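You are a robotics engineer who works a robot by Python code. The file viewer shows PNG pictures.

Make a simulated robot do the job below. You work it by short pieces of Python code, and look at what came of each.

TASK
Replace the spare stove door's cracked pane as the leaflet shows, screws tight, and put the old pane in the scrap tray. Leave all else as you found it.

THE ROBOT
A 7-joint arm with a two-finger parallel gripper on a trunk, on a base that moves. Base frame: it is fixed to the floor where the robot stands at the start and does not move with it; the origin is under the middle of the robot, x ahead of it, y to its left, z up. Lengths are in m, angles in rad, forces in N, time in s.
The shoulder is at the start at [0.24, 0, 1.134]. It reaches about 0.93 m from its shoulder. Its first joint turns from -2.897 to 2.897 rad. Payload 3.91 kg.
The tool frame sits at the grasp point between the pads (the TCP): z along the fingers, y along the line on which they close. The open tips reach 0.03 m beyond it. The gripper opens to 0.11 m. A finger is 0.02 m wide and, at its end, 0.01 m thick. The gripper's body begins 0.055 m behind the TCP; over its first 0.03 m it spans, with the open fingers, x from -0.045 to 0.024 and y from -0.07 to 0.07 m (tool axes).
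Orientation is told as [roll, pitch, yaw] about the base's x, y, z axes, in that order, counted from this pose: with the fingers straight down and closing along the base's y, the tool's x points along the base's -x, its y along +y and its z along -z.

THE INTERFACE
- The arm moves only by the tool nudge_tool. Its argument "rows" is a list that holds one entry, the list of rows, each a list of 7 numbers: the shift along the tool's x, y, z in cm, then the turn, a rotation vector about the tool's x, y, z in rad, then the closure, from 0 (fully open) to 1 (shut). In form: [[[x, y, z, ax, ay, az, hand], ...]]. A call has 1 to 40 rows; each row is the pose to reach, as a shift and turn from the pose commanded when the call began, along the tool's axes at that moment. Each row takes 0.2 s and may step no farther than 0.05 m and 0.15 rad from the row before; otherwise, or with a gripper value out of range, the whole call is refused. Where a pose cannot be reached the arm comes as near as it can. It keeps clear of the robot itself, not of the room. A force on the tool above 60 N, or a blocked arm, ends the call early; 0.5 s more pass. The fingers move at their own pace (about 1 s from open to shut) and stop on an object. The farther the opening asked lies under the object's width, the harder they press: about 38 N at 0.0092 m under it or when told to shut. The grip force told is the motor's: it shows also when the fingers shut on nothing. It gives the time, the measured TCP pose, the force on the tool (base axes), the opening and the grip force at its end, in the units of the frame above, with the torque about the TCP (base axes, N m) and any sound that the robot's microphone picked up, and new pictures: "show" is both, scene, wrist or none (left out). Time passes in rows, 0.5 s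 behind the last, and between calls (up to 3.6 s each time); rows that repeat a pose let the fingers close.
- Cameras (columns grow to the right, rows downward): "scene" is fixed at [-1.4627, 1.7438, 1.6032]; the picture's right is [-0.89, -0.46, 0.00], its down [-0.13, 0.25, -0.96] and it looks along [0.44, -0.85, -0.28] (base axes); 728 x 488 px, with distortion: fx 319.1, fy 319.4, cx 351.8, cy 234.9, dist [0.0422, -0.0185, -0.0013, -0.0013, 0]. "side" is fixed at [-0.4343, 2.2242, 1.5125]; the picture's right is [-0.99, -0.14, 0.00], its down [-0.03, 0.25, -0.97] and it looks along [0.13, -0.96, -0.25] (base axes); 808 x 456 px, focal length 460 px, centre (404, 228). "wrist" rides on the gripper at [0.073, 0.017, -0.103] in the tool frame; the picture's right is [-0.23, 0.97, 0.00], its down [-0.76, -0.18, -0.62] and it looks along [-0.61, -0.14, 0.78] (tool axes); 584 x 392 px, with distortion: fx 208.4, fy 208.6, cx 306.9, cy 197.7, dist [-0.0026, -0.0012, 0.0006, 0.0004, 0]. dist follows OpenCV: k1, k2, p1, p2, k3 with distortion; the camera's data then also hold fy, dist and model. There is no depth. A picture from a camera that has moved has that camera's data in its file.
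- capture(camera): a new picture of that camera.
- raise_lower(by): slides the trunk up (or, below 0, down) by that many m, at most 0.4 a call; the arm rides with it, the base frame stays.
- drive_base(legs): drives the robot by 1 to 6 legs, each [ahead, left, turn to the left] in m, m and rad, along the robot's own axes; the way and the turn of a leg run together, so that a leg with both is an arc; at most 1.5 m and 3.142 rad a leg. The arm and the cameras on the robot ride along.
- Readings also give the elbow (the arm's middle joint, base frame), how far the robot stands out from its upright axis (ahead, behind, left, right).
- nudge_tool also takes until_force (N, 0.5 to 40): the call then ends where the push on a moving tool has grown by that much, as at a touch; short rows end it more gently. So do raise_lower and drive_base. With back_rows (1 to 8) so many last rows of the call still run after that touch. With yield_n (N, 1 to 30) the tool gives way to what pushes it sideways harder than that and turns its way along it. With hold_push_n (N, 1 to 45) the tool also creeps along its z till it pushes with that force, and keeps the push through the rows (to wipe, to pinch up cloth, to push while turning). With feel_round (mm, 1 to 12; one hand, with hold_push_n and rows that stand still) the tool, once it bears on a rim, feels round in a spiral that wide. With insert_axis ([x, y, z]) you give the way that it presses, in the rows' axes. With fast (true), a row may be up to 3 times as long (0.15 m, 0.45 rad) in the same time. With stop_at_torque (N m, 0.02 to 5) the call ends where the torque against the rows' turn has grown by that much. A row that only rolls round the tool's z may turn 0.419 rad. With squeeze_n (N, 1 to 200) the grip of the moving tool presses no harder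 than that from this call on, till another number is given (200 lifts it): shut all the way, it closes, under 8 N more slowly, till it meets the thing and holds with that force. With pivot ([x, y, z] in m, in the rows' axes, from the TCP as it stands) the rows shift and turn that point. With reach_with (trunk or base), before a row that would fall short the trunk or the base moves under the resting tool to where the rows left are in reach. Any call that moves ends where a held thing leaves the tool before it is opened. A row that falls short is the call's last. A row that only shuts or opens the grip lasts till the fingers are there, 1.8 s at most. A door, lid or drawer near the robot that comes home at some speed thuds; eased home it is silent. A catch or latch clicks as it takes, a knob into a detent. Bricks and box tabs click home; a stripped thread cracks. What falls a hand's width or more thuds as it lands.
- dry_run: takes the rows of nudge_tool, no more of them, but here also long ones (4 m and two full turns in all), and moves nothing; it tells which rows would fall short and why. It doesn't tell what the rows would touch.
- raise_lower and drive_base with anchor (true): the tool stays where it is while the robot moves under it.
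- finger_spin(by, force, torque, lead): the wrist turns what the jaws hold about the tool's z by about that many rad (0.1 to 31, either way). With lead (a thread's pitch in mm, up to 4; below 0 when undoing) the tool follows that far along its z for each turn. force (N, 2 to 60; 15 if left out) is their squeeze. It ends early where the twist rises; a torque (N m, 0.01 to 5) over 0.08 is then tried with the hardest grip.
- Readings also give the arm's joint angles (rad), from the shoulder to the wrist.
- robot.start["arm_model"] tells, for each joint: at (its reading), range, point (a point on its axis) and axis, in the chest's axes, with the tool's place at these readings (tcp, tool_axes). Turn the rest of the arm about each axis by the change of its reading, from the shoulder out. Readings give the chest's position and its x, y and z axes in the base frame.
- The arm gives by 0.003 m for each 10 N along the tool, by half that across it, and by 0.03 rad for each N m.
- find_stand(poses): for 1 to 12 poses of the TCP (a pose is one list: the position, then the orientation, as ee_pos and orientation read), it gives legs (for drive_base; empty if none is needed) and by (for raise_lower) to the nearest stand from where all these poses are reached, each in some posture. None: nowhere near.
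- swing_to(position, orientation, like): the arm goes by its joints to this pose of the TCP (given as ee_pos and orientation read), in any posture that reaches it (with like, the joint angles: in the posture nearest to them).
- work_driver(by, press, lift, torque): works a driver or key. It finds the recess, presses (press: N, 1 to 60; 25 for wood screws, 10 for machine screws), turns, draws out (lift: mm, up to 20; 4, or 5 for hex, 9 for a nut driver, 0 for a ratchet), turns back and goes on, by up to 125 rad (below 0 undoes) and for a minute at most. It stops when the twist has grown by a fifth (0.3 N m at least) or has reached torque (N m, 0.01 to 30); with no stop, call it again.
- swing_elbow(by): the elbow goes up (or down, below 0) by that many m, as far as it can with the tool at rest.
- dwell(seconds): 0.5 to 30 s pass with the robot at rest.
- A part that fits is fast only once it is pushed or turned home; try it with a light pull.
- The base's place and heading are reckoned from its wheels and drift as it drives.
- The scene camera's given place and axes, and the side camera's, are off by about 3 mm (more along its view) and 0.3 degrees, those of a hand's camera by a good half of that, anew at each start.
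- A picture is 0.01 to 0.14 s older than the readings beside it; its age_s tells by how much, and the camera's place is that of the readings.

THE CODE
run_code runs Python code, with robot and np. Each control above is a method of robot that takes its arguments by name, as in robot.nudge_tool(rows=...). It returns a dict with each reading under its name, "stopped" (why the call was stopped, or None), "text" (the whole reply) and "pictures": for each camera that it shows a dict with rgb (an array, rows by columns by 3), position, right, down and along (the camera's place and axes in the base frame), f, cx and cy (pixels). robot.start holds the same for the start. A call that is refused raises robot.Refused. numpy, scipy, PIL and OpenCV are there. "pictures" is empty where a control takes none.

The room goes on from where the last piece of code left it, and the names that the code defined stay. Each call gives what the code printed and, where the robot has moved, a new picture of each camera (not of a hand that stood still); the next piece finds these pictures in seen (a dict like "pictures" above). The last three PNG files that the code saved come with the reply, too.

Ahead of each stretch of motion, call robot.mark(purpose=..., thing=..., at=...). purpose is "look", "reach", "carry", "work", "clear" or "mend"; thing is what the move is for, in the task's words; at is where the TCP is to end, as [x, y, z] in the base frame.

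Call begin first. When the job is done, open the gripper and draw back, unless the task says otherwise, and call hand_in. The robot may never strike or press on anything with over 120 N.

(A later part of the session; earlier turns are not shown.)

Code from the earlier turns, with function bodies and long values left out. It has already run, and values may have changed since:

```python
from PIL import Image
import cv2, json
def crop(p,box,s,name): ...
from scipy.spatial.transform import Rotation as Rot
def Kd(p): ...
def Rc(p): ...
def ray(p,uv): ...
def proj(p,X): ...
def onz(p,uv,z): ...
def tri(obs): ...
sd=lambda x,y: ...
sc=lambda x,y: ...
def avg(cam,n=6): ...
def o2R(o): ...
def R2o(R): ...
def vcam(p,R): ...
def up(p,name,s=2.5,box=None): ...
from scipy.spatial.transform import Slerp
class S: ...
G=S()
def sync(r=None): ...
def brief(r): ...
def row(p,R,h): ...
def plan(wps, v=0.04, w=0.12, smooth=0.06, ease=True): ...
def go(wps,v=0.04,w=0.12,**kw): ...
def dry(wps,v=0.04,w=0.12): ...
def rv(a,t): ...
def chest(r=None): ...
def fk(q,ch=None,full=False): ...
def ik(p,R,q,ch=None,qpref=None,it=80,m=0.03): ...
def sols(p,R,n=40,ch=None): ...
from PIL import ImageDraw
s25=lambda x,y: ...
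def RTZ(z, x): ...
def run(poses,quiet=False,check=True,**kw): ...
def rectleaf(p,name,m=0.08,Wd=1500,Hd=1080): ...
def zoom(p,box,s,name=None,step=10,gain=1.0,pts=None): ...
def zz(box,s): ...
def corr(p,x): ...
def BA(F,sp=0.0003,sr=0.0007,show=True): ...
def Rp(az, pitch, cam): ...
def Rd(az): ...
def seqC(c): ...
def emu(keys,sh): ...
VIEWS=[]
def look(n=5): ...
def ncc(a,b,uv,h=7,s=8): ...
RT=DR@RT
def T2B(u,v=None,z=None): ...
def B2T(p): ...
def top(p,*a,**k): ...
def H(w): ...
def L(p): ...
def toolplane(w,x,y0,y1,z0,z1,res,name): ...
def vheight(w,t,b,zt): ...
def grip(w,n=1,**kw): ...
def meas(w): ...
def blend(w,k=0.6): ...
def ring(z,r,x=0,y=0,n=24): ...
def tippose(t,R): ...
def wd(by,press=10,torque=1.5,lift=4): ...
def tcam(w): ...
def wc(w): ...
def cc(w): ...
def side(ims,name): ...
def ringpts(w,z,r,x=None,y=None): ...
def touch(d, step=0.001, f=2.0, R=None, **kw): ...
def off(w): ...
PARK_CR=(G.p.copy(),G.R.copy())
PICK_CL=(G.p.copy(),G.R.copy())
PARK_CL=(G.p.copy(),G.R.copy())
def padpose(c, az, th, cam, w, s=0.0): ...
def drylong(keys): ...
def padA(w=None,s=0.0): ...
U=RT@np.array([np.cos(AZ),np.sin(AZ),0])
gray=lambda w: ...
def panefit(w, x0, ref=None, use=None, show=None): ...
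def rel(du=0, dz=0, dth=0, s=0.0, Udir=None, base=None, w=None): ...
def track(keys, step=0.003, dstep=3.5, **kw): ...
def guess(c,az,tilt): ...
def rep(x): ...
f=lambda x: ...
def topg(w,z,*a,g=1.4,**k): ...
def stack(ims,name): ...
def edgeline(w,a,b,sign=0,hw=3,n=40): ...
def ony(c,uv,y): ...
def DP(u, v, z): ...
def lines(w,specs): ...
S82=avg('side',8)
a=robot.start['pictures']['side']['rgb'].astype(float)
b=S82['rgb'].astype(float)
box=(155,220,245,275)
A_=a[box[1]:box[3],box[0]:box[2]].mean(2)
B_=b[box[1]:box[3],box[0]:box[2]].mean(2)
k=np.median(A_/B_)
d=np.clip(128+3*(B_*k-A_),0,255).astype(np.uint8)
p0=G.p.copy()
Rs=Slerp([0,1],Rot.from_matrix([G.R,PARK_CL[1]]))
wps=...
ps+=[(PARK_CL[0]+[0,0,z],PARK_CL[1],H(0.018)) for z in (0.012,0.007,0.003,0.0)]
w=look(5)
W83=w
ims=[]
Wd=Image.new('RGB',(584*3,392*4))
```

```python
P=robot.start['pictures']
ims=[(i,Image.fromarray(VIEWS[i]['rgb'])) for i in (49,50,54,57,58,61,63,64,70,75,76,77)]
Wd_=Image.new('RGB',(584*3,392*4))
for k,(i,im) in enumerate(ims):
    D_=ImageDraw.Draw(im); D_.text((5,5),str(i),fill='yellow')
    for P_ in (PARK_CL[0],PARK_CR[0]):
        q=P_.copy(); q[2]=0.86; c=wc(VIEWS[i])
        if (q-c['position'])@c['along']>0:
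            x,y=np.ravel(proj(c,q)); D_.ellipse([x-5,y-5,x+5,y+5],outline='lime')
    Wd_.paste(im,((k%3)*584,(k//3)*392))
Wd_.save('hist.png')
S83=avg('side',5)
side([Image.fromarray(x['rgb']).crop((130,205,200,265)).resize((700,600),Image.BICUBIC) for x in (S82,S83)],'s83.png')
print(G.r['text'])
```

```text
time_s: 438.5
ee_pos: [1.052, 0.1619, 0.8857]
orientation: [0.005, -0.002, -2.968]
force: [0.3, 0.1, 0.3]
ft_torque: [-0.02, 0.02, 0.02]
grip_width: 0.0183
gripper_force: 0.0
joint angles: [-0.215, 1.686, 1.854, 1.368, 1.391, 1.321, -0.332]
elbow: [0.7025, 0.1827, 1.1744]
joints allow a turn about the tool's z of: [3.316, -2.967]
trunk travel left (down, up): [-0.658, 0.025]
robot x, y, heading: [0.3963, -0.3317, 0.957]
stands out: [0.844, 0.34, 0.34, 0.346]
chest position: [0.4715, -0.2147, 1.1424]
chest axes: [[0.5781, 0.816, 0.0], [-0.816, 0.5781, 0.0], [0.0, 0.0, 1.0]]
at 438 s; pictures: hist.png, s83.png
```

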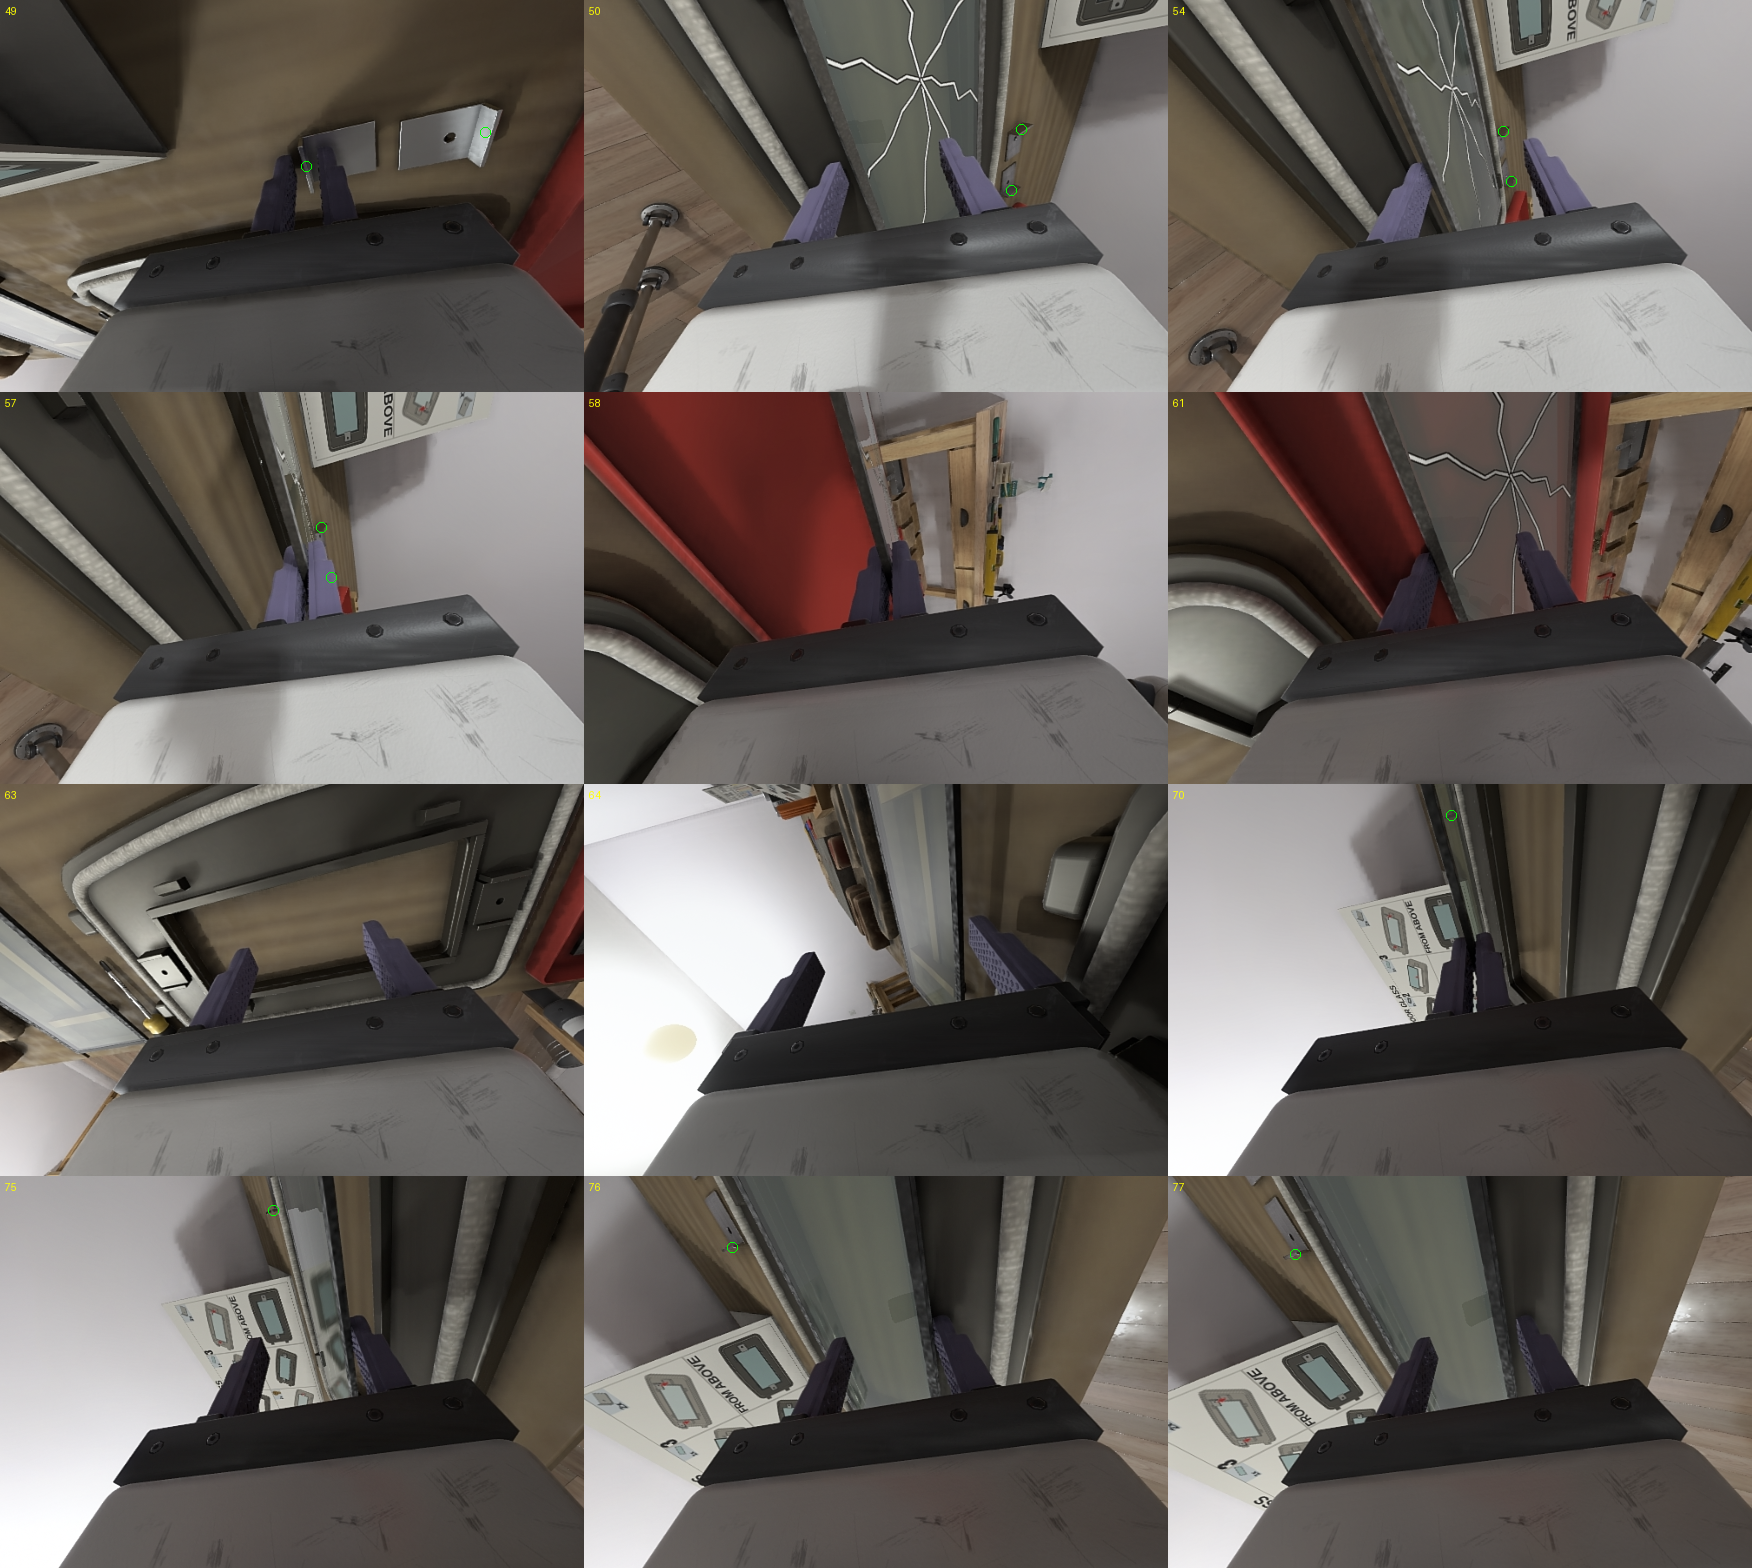

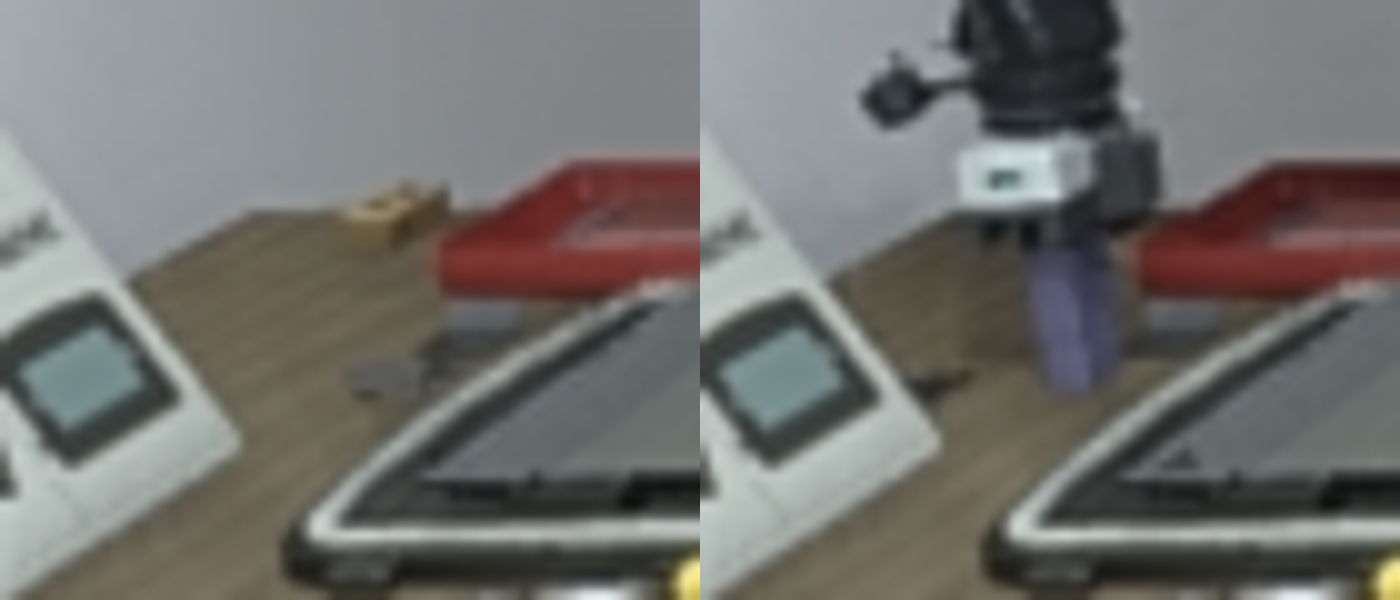

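```python
for q in ps: print(B2T(q[0]).round(4),B2T(q[0]+q[1]@[0,0,0.03]).round(4),round(q[2],3))
a=S82['rgb'].astype(float); b=S83['rgb'].astype(float)
box=(30,170,280,300)
A_=a[box[1]:box[3],box[0]:box[2]].mean(2);B_=b[box[1]:box[3],box[0]:box[2]].mean(2)
k=np.median(A_/B_); d=np.clip(128+3*(B_*k-A_),0,255).astype(np.uint8)
Image.fromarray(d).resize((250*6,130*6),Image.NEAREST).save('d.png')
side([zoom(x,(190,0,520,200),3,gain=1.3,step=20) for x in (VIEWS[49],W83)],'z83.png')
zoom(W83,(200,0,350,80),9,'z83b.png',gain=1.3)
```

```text
[0.7918 0.0597 0.9273] [0.8068 0.0598 0.9013] 0.455
[0.7973 0.0581 0.9444] [0.8119 0.0587 0.9182] 0.468
[0.8083 0.0549 0.9492] [0.8221 0.0562 0.9226] 0.499
[0.8199 0.0516 0.9527] [0.8327 0.0535 0.9257] 0.53
[0.8315 0.0482 0.9563] [0.8433 0.0507 0.9288] 0.56
[0.8431 0.0449 0.9598] [0.8538 0.0478 0.932 ] 0.591
[0.855  0.0414 0.9631] [0.8645 0.0446 0.9349] 0.622
[0.8703 0.0366 0.9636] [0.8787 0.0399 0.935 ] 0.653
[0.8888 0.0304 0.9614] [0.8959 0.0338 0.9325] 0.684
[0.9074 0.0242 0.9591] [0.9133 0.0274 0.9299] 0.715
[0.926  0.018  0.9567] [0.9308 0.0209 0.9273] 0.746
[0.9446 0.0118 0.9544] [0.9482 0.0143 0.9247] 0.777
[0.9633 0.0056 0.9521] [0.9658 0.0076 0.9223] 0.808
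[ 0.9841 -0.0008  0.9481] [0.9857 0.0006 0.9182] 0.836
[ 1.0099 -0.0074  0.9404] [ 1.0108 -0.0065  0.9104] 0.836
[ 1.0369 -0.0141  0.9316] [ 1.0373 -0.0137  0.9016] 0.836
[ 1.0553 -0.0186  0.9163] [ 1.0553 -0.0186  0.8863] 0.836
[ 1.0559 -0.0188  0.9036] [ 1.0559 -0.0187  0.8736] 0.836
[ 1.0559 -0.0188  0.8976] [ 1.0559 -0.0187  0.8676] 0.836
[ 1.0559 -0.0188  0.8926] [ 1.0559 -0.0187  0.8626] 0.836
[ 1.0559 -0.0188  0.8886] [ 1.0559 -0.0187  0.8586] 0.836
[ 1.0559 -0.0188  0.8856] [ 1.0559 -0.0187  0.8556] 0.836
at 438 s; pictures: d.png, z83.png, z83b.png
```

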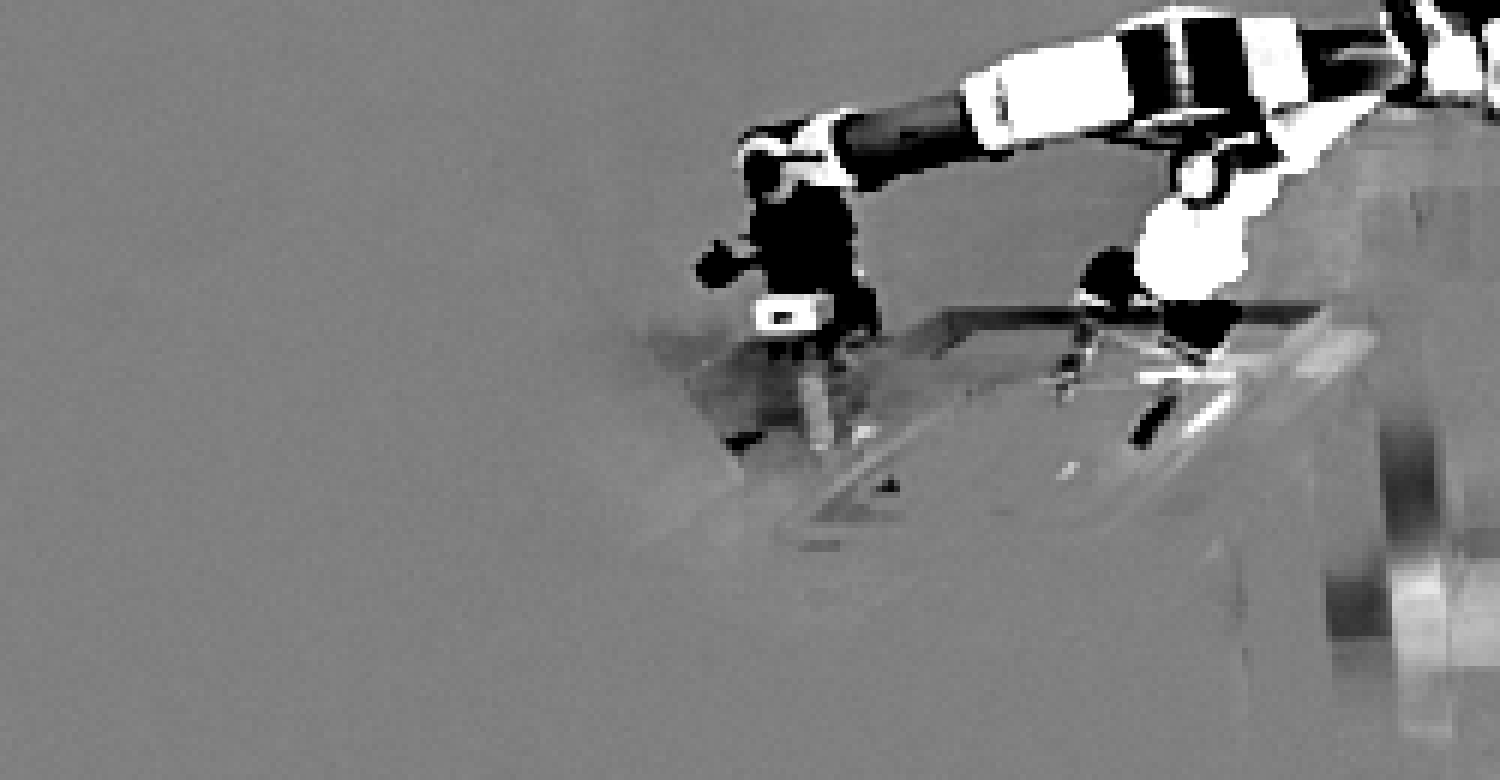

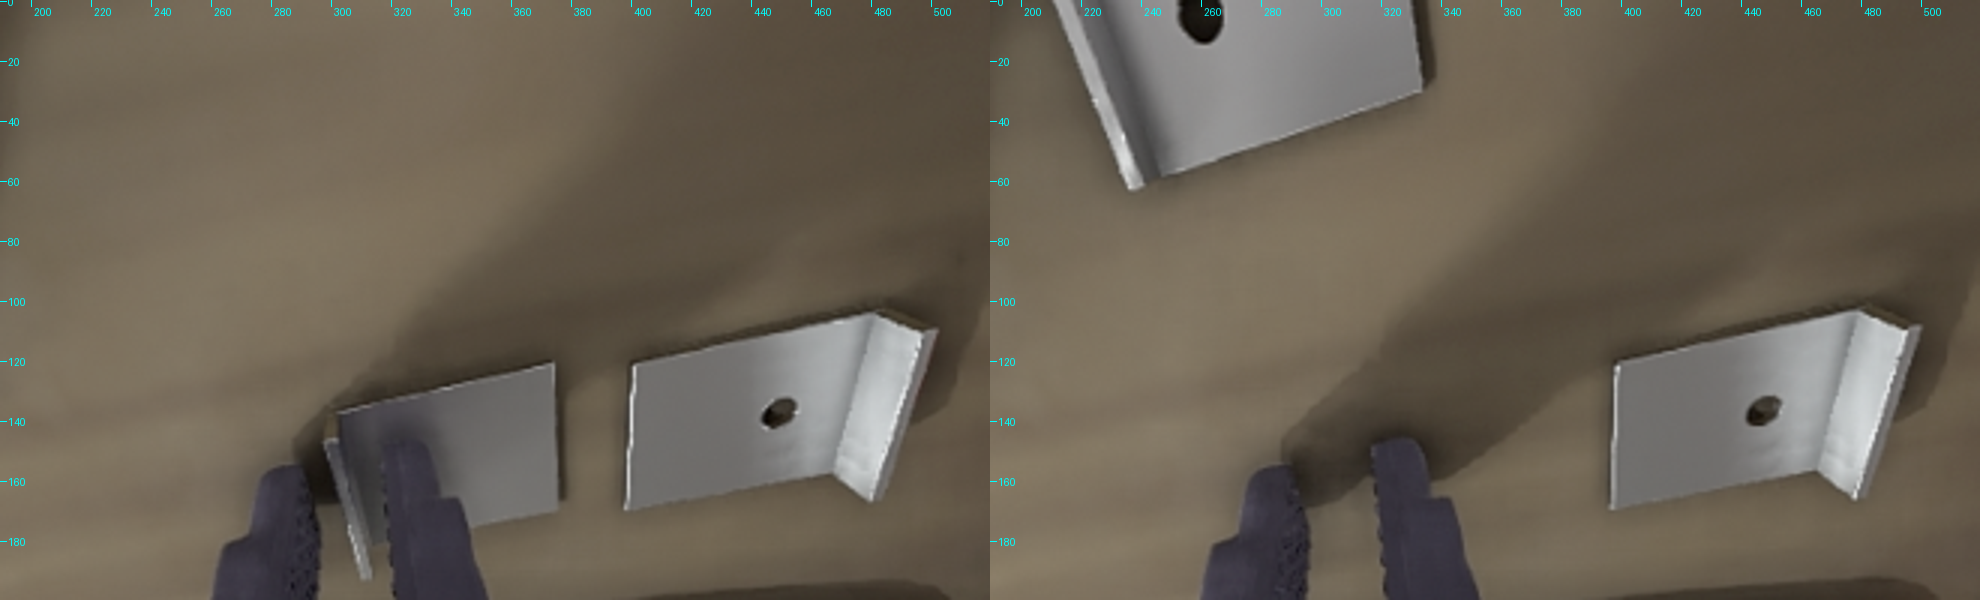

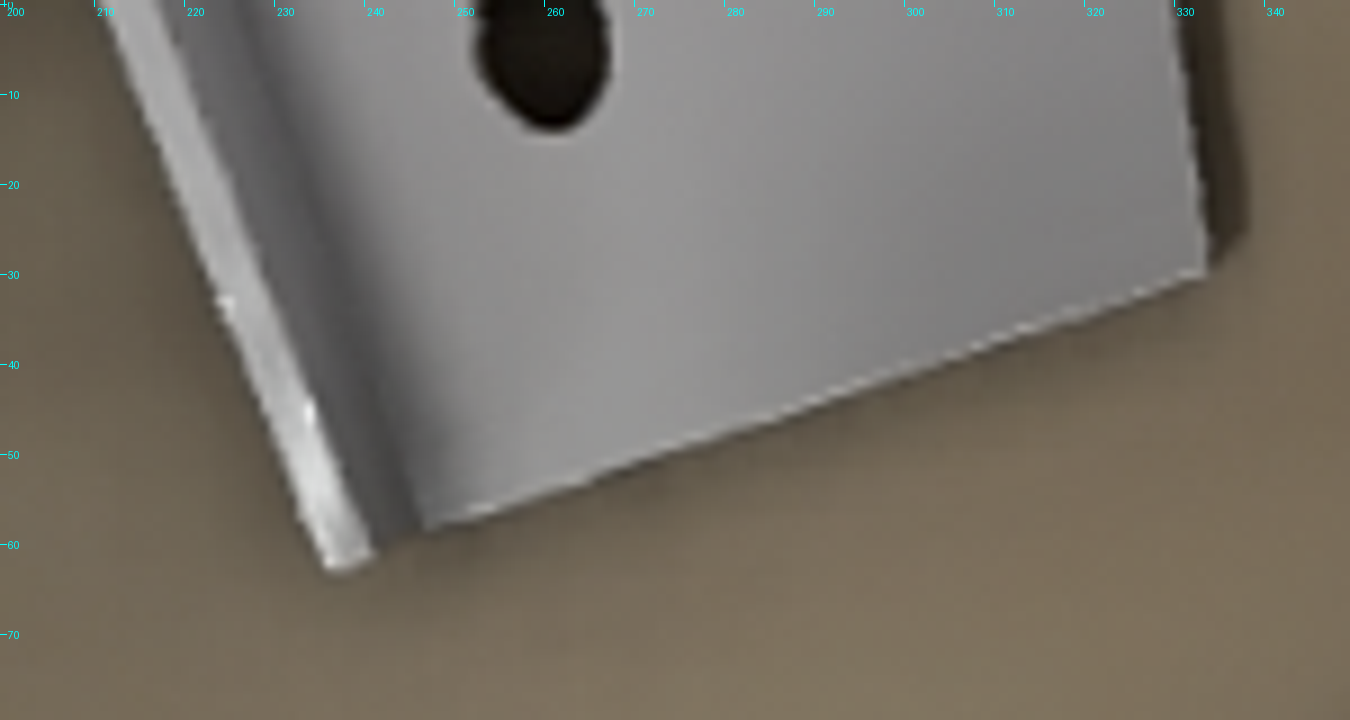

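```python
c=tcam(W83)
for px in [(150,256),(113,306),(472,204),(518,256),(513,264),(120,312),(60,391),(583,345)]:
    o=c['position']; d=np.ravel(ray(c,px)[-1] if isinstance(ray(c,px),tuple) else ray(c,px)); t=(0.024-o[0])/d[0]; print(px,o+t*d)
# leaflet's right edge
def rr(w,px):
    c=wc(w); x=ray(c,px); d=np.ravel(x[-1] if isinstance(x,tuple) else x); return B2T(c['position']),RT.T@d
for w_,px in [(VIEWS[75],(161.5,127.5)),(VIEWS[75],(289.5,100.5)),(VIEWS[76],(188,139)),(VIEWS[76],(0,209)),(W83,(162,158)),(W83,(0,203))]:
    o,d=rr(w_,px); t=(0.078-o[1])/d[1]; print(px,o+t*d)
print(B2T(np.ravel(onz(wc(W83),(162,158),0.85))))
for px,z in [((246.5,58),0.853),((333.5,29.5),0.853),((238,62),0.868),((213.5,0),0.868),((259.5,4),0.853),((329.5,0),0.853)]:
    print(px,B2T(np.ravel(onz(wc(W83),px,z))))
for px,z in [((299.5,146),0.868),((311,192.5),0.868),((302,137),0.853),((374,121),0.853),((375.5,169.5),0.853)]:
    print('ref',px,B2T(np.ravel(onz(wc(VIEWS[49]),px,z))))
```

```text
(150, 256) [ 0.024  -0.0513 -0.0577]
(113, 306) [ 0.024  -0.0522 -0.0749]
(472, 204) [ 0.024   0.054  -0.0579]
(518, 256) [ 0.024   0.0533 -0.0753]
(513, 264) [ 0.024   0.0512 -0.0769]
(120, 312) [ 0.024 -0.048 -0.077]
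(60, 391) [ 0.024  -0.0504 -0.0936]
(583, 345) [ 0.024   0.051  -0.0917]
(161.5, 127.5) [1.2345 0.078  1.1135]
(289.5, 100.5) [1.0801 0.078  0.8554]
(188, 139) [1.0882 0.078  0.8494]
(0, 209) [1.2178 0.078  1.0754]
(162, 158) [1.083 0.078 0.857]
(0, 203) [1.1067 0.078  0.9334]
[1.0806 0.084  0.85  ]
(246.5, 58) [ 1.1245 -0.0014  0.853 ]
(333.5, 29.5) [ 1.1261 -0.0491  0.853 ]
(238, 62) [ 1.1242 -0.0004  0.868 ]
(213.5, 0) [1.1471 0.0005 0.868 ]
(259.5, 4) [ 1.1434 -0.0159  0.853 ]
(329.5, 0) [ 1.1375 -0.0488  0.853 ]
ref (299.5, 146) [ 1.0757 -0.0184  0.868 ]
ref (311, 192.5) [ 1.039 -0.018  0.868]
ref (302, 137) [ 1.075  -0.0195  0.853 ]
ref (374, 121) [ 1.0755 -0.0671  0.853 ]
ref (375.5, 169.5) [ 1.0386 -0.0675  0.853 ]
at 438 s; pictures: none, as the robot has not moved
```

```python
RC2=Rd(0.035); g=T2B(1.1418,0.0002,0.8856)
robot.mark(purpose='mend',thing='left clip',at=L(g))
p0=G.p.copy()
r=go([(p0+[0,0,0.024],None,None),(0.5*(p0+g)+[0,0,0.032],RC2,None),(g+[0,0,0.022],RC2,None)],v=0.018)
w=look(5); W84=w; print(B2T(meas(w)[0]))
side([topg(w,0.853,1.11,1.18,-0.06,0.02,0.0001,None,0.01),topg(w,0.868,1.11,1.18,-0.04,0.03,0.0001,None,0.01)],'t84.png')
```

```text
t 440.5 p [1.1338, 0.1939, 0.9077] o [0.005, -0.005, -2.947] F [-0.1, -0.1, 0.7] T [0.01, 0.05, 0.02] w 0.0183 gf 0.0 q [0.061, 1.632, 1.826, 0.819, 1.342, 1.431, -0.094] elb [0.7812, 0.1254, 1.1549] stop None
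   > joints allow a turn about the tool's z of: [2.967, -2.967]
   err mm [ 0.  -0.6  0.1] rot [-0.006  0.004 -0.002]
[ 1.1421 -0.0003  0.9079]
at 440 s; pictures: scene, wrist, side, t84.png
```

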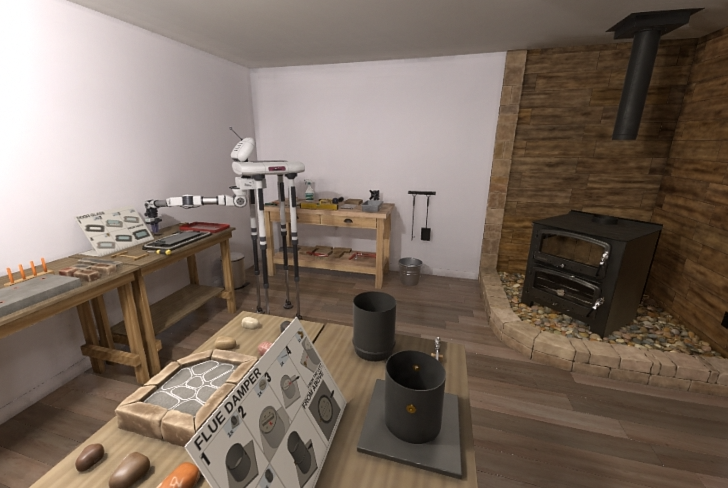

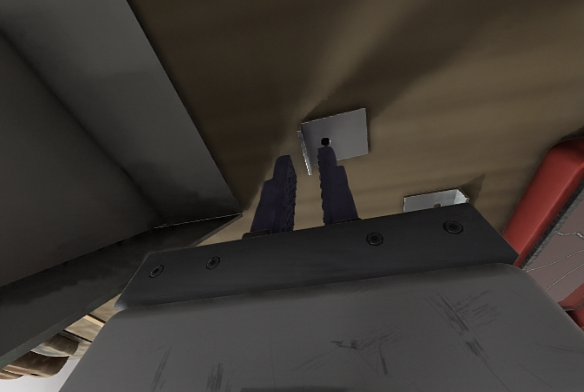

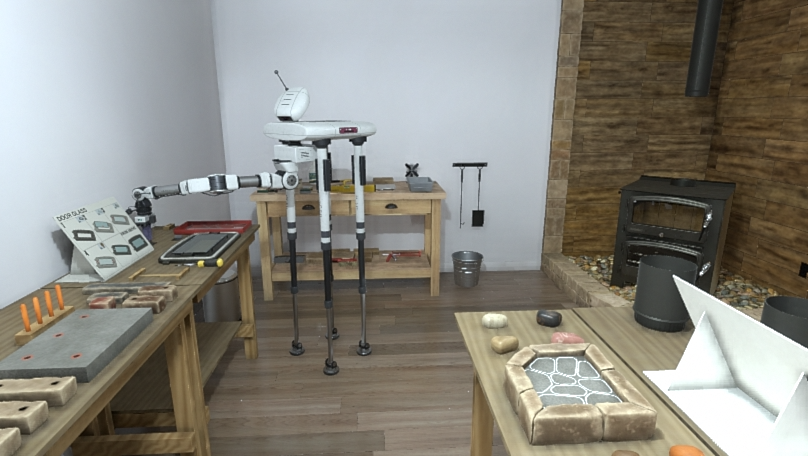

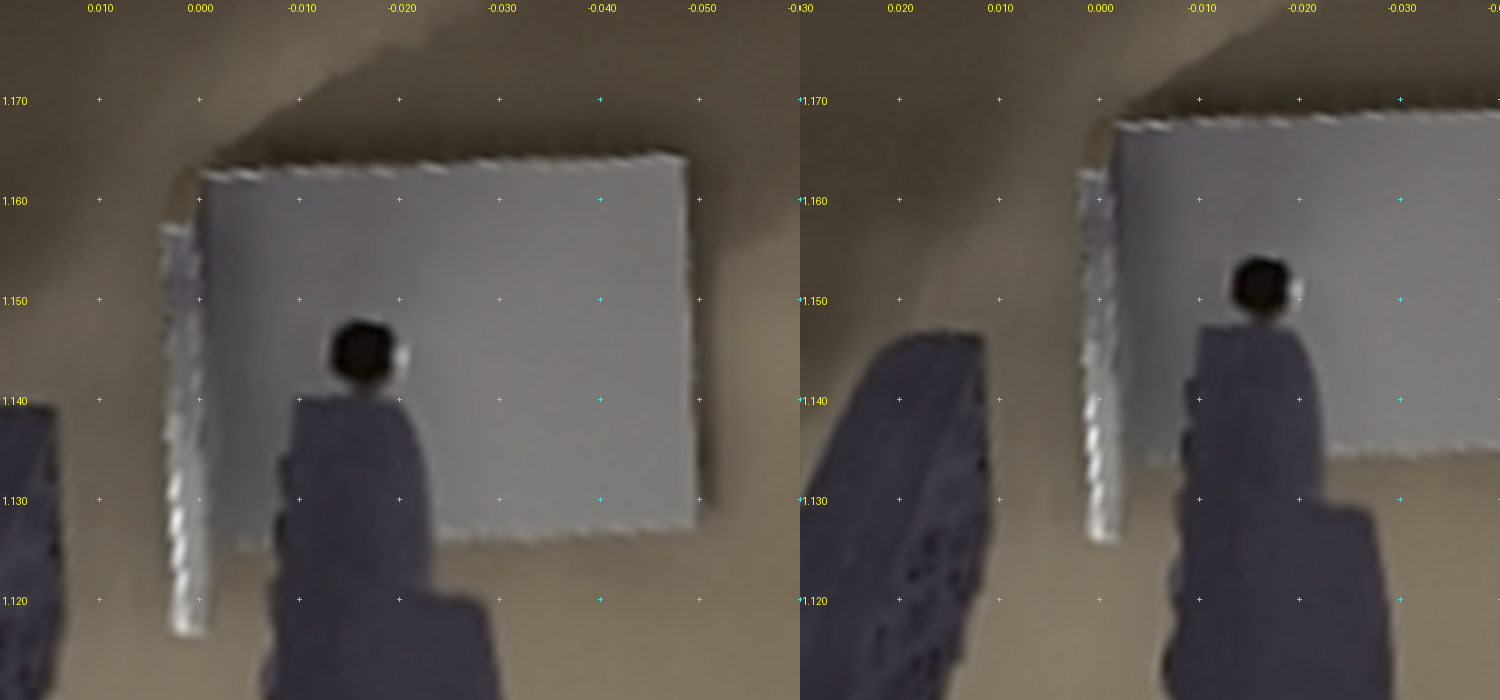

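```python
g=T2B(1.1428,0.0003,0.8856)
robot.mark(purpose='reach',thing='left clip',at=L(g))
r=go([(g,RC2,None)],v=0.007)
w=look(2); print(B2T(meas(w)[0]))
pre=w
d=np.abs(cv2.GaussianBlur(w['rgb'][125:190,340:370].astype(float).mean(2),(0,0),1)).mean(); rgb=w['rgb'][135:160,345:368].reshape(-1,3).mean(0); print(rgb)
if abs(rgb[0]-rgb[2])<18:
    r=grip(0.0,1)
w=look(5); W85=w
side([zoom(x,(270,105,390,200),6,gain=1.3) for x in (VIEWS[48],w)],'z85.png')
```

```text
t 441.7 p [1.1348, 0.1932, 0.8858] o [0.005, -0.004, -2.946] F [1.0, 0.1, 0.5] T [-0.01, -0.01, -0.02] w 0.0183 gf 0.0 q [0.07, 1.6, 1.838, 0.803, 1.354, 1.403, -0.091] elb [0.7838, 0.1238, 1.1452] stop None
   > joints allow a turn about the tool's z of: [2.967, -2.967]
   err mm [ 0.  -1.6  0.2] rot [-0.006  0.003 -0.001]
[ 1.1424 -0.0009  0.8859]
[86.1704 84.1583 82.0296]
t 442.7 p [1.1348, 0.1932, 0.8858] o [0.005, -0.004, -2.946] F [0.8, 1.0, -0.1] T [0.03, 0.02, 0.0] w 0.0019 gf 37.5 q [0.07, 1.6, 1.838, 0.803, 1.356, 1.403, -0.091] elb [0.7863, 0.1234, 1.1451] stop None
   > mean force: [-0.01, 0.28, -0.05]
   > joints allow a turn about the tool's z of: [2.967, -2.967]
   err mm [ 0.  -1.6  0.2] rot [-0.006  0.003 -0.001]
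at 443 s; pictures: scene, wrist, side, z85.png
```

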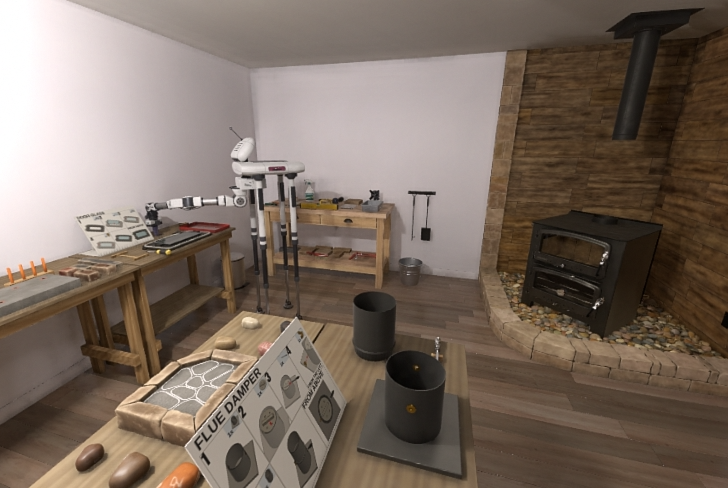

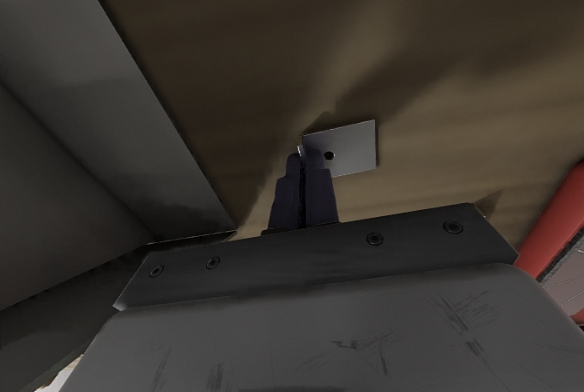

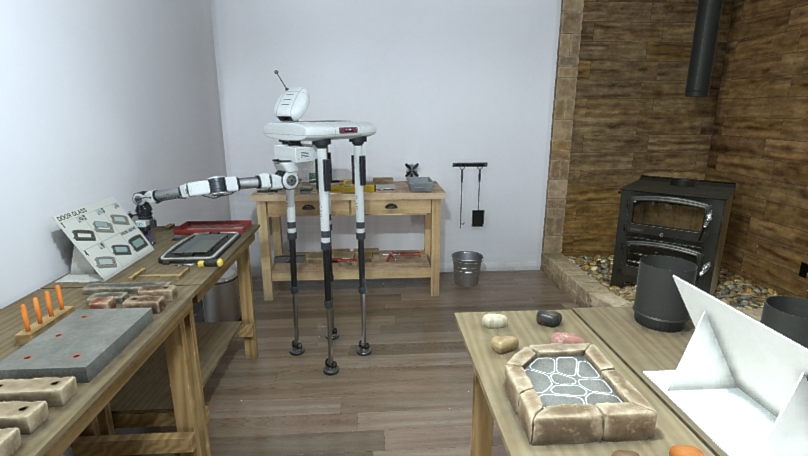

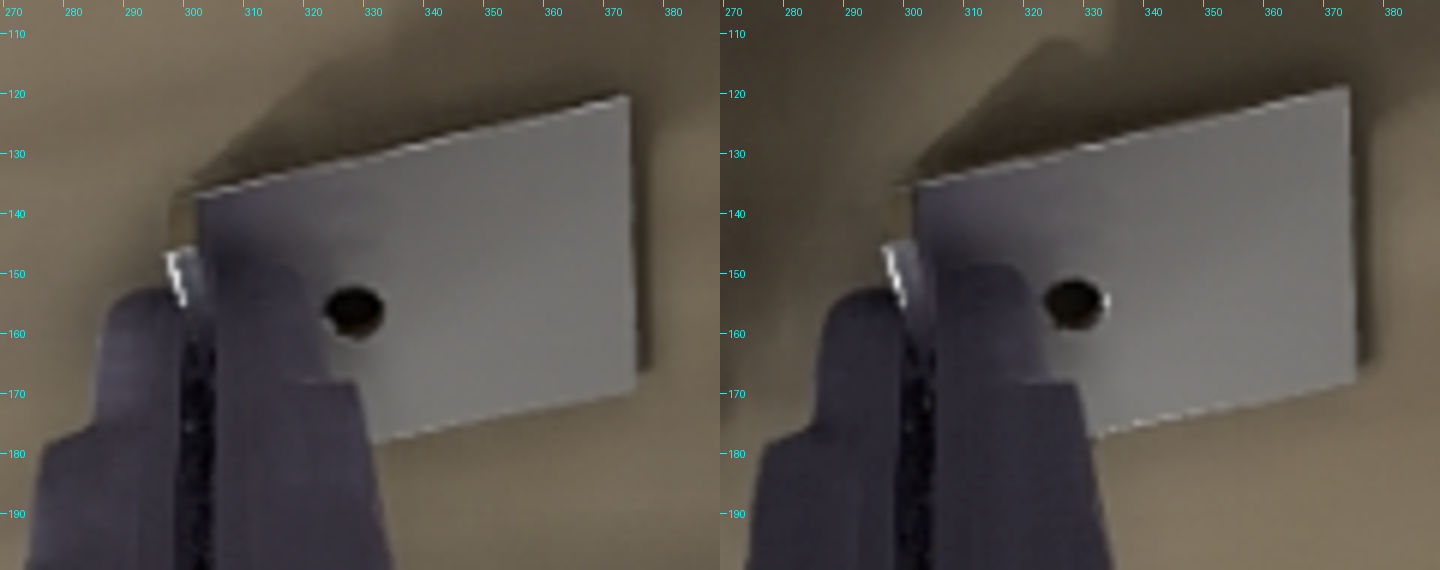

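```python
g=PICK_CL[0]-0.001*U; p0=G.p.copy()
robot.mark(purpose='carry',thing='left clip',at=L(g))
r=go([(p0+[0,0,0.02],None,None),(T2B(1.06,-0.002,0.945),None,None),(T2B(0.97,0.04,0.95),PICK_CL[1],None),(g+[0,0,0.032],PICK_CL[1],None),(g+[0,0,0.0115],None,None)],v=0.03)
w=look(5); W86=w; print(B2T(meas(w)[0]),B2T(meas(VIEWS[46])[0]))
side([zoom(x,(270,95,400,200),6,gain=1.5) for x in (VIEWS[46],w)],'z86.png')
up(w,'w86.png',2); up(VIEWS[46],'w46.png',2)
```

```text
t 446.7 p [0.8116, 0.4021, 0.9261] o [-0.002, 0.0, -2.971] F [1.0, -0.1, -1.1] T [0.0, 0.0, -0.04] w 0.0019 gf 38.4 q [-0.791, 1.733, 1.808, 1.36, 1.36, 1.377, 0.257] elb [0.5025, 0.2249, 1.1936] stop None
   > joints allow a turn about the tool's z of: [2.618, -3.316]
   err mm [-0.4 -0.7 -0.9] rot [-0.    -0.001 -0.001]
[0.8568 0.2571 0.9259] [0.8594 0.2576 0.9268]
at 447 s; pictures: scene, wrist, side, z86.png, w86.png, w46.png
```

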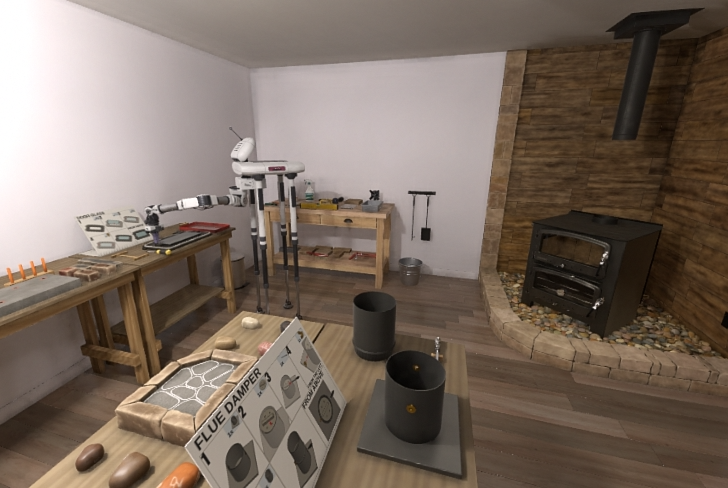

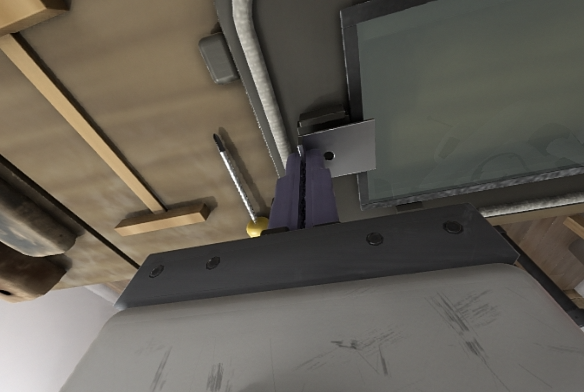

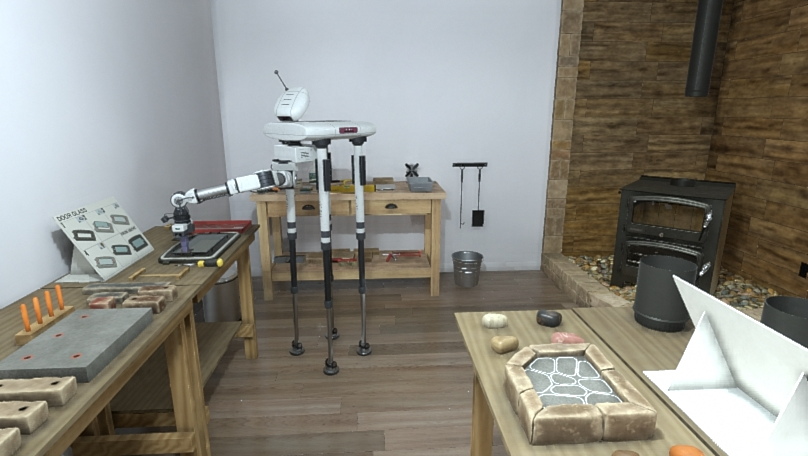

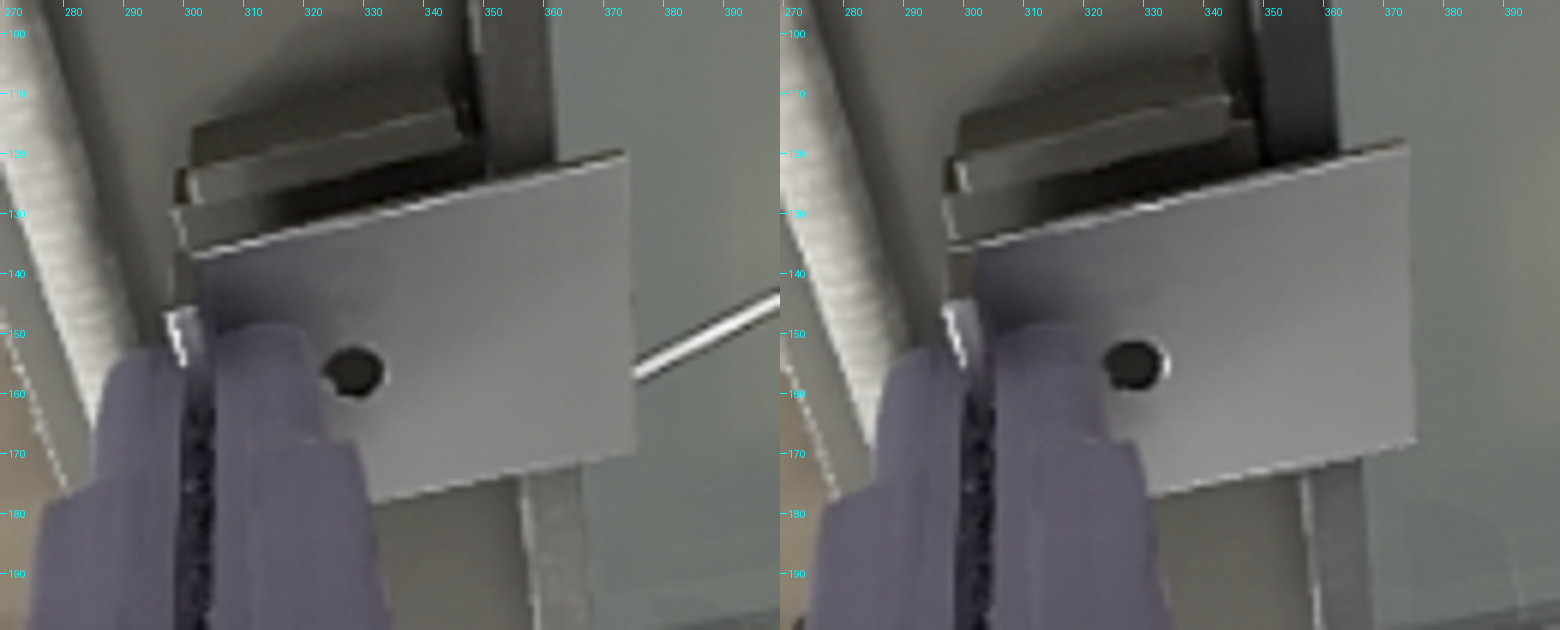

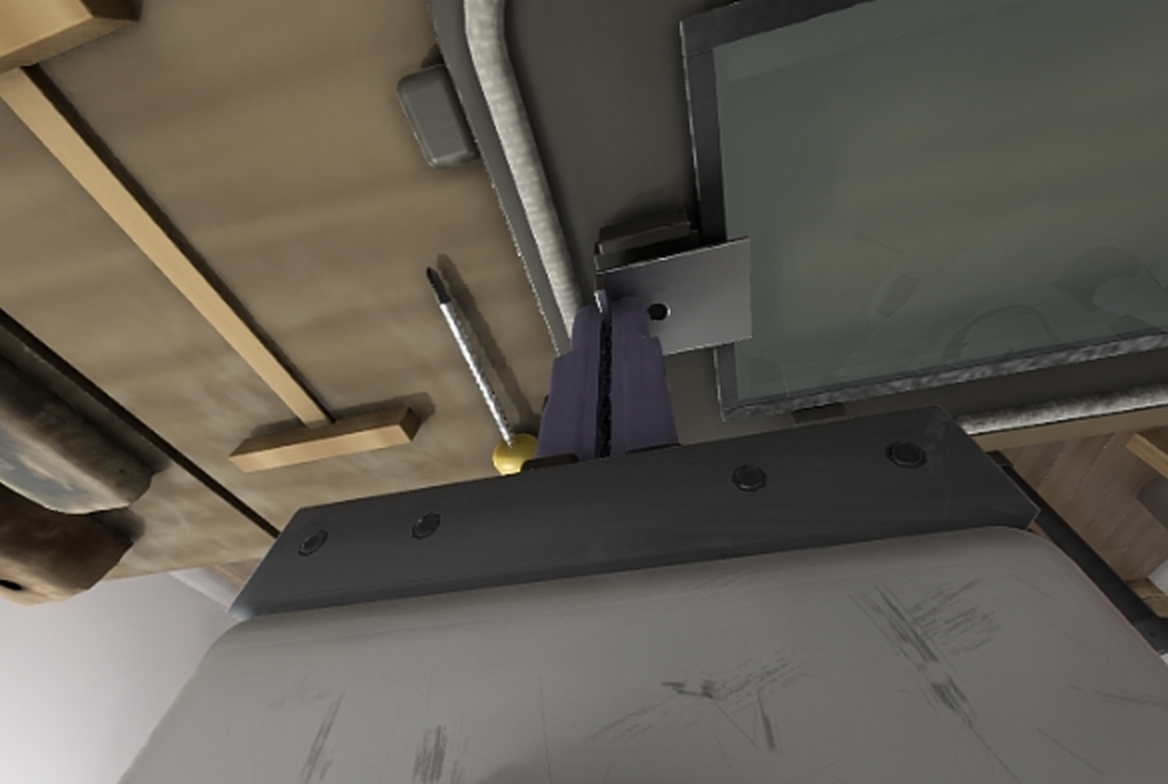

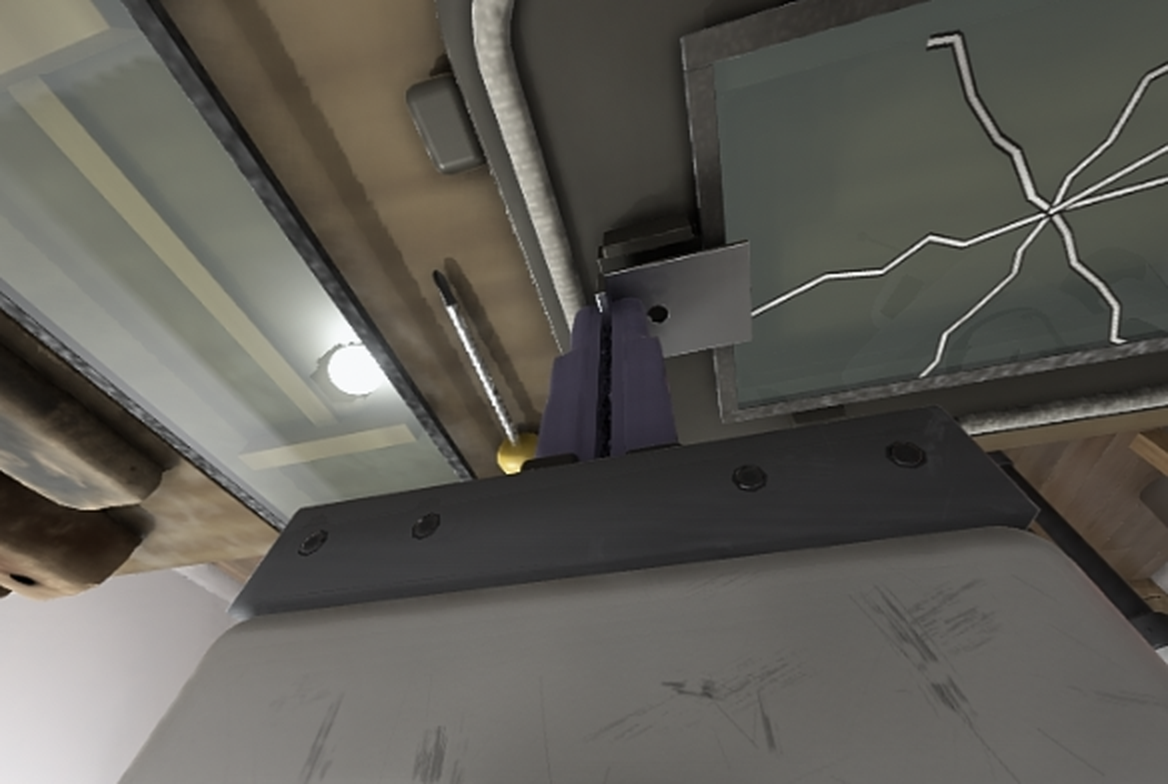

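```python
def reg(wa,wb,z,u0,u1,v0,v1,res=0.0001,m=0.004):
    A=np.array(topg(wa,z,u0,u1,v0,v1,res,None,10).convert('L')).astype(np.float32)
    B=np.array(topg(wb,z,u0-m,u1+m,v0-m,v1+m,res,None,10).convert('L')).astype(np.float32)
    hp=lambda X: cv2.GaussianBlur(X,(0,0),3)-cv2.GaussianBlur(X,(0,0),12)
    s=cv2.matchTemplate(hp(B),hp(A)[15:-15,15:-15],cv2.TM_CCOEFF_NORMED); y,x=np.unravel_index(s.argmax(),s.shape)
    n=int(round(m/res))+15
    return np.array([-(y-n)*res,-(x-n)*res]),s.max()
print(reg(VIEWS[45],W86,0.8815,0.8775,0.892,0.218,0.264), reg(VIEWS[45],VIEWS[46],0.8815,0.8775,0.892,0.218,0.264))
ims=[topg(x,0.8815,0.835,0.895,0.205,0.265,0.00012,None,0.01,g=1.8) for x in (VIEWS[45],W86)]
zc=meas(W86)[0][2]-meas(VIEWS[45])[0][2]+0.8815
ims.append(topg(W86,zc,0.835,0.895,0.205,0.265,0.00012,None,0.01,g=1.8))
side(ims,'t86.png'); print(B2T(G.p),B2T(meas(W86)[0]),B2T(meas(VIEWS[45])[0]))
```

```text
(array([0.0007, 0.0001]), np.float32(0.7535739)) (array([0.0011, 0.0002]), np.float32(0.87281835))
[0.8577 0.2575 0.927 ] [0.8568 0.2571 0.9259] [0.8583 0.2578 0.9154]
at 447 s; pictures: t86.png
```

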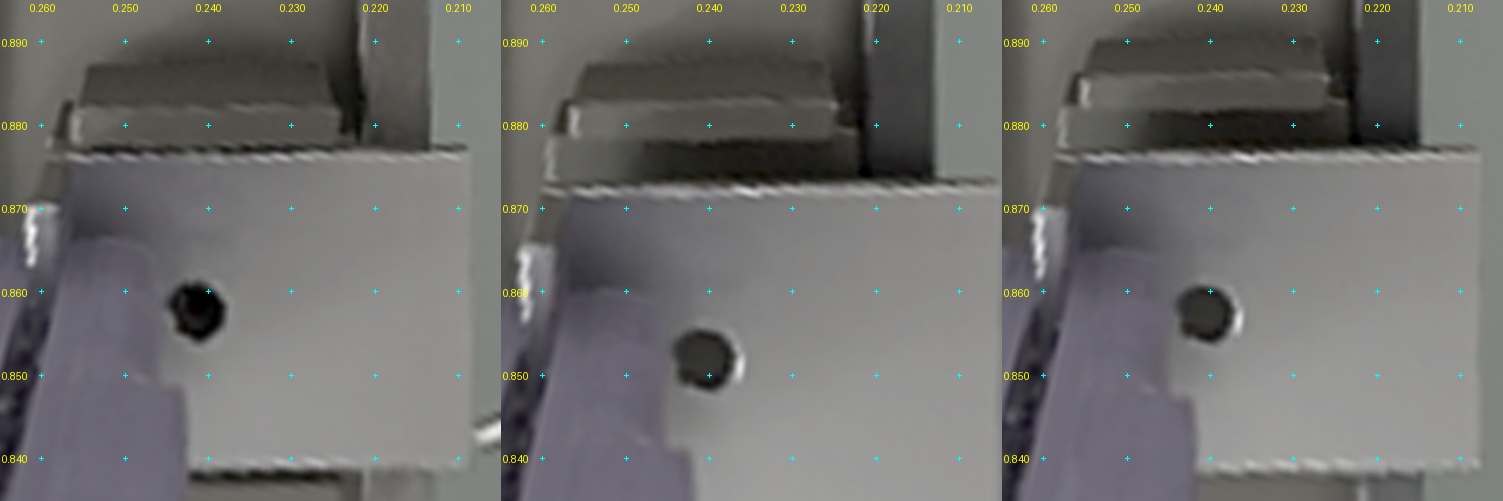

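```python
d=RT@np.array([0.0007,0.0006,0])
robot.mark(purpose='carry',thing='left clip',at=L(g+d))
p1=G.p+d+[0,0,-0.005]; R1=G.R.copy()
ps=plan([(p1,R1,None)],v=0.0025,ease=False)+[(p1+[0,0,-z],R1,G.h) for z in np.arange(0.0015,0.0081,0.001)]
r=run(ps,until_force=3)
w=look(5); W87=w; print(B2T(meas(w)[0]),B2T(G.p))
side([topg(x,0.8815,0.830,0.895,0.200,0.268,0.0001,None,0.01,g=2.0) for x in (VIEWS[45],w)],'t87.png')
```

```text
t 448.9 p [0.8131, 0.403, 0.9147] o [-0.001, 0.0, -2.971] F [0.7, -0.9, 1.6] T [-0.08, 0.03, -0.02] w 0.0019 gf 38.4 q [-0.782, 1.716, 1.819, 1.347, 1.37, 1.365, 0.26] elb [0.5051, 0.2263, 1.185] stop None
   > joints allow a turn about the tool's z of: [2.618, -3.316]
   err mm [ 0.5 -0.5  0.2] rot [-0.001 -0.002 -0.001]
[0.8586 0.2582 0.9147] [0.8584 0.2581 0.9145]
at 449 s; pictures: scene, wrist, side, t87.png
```

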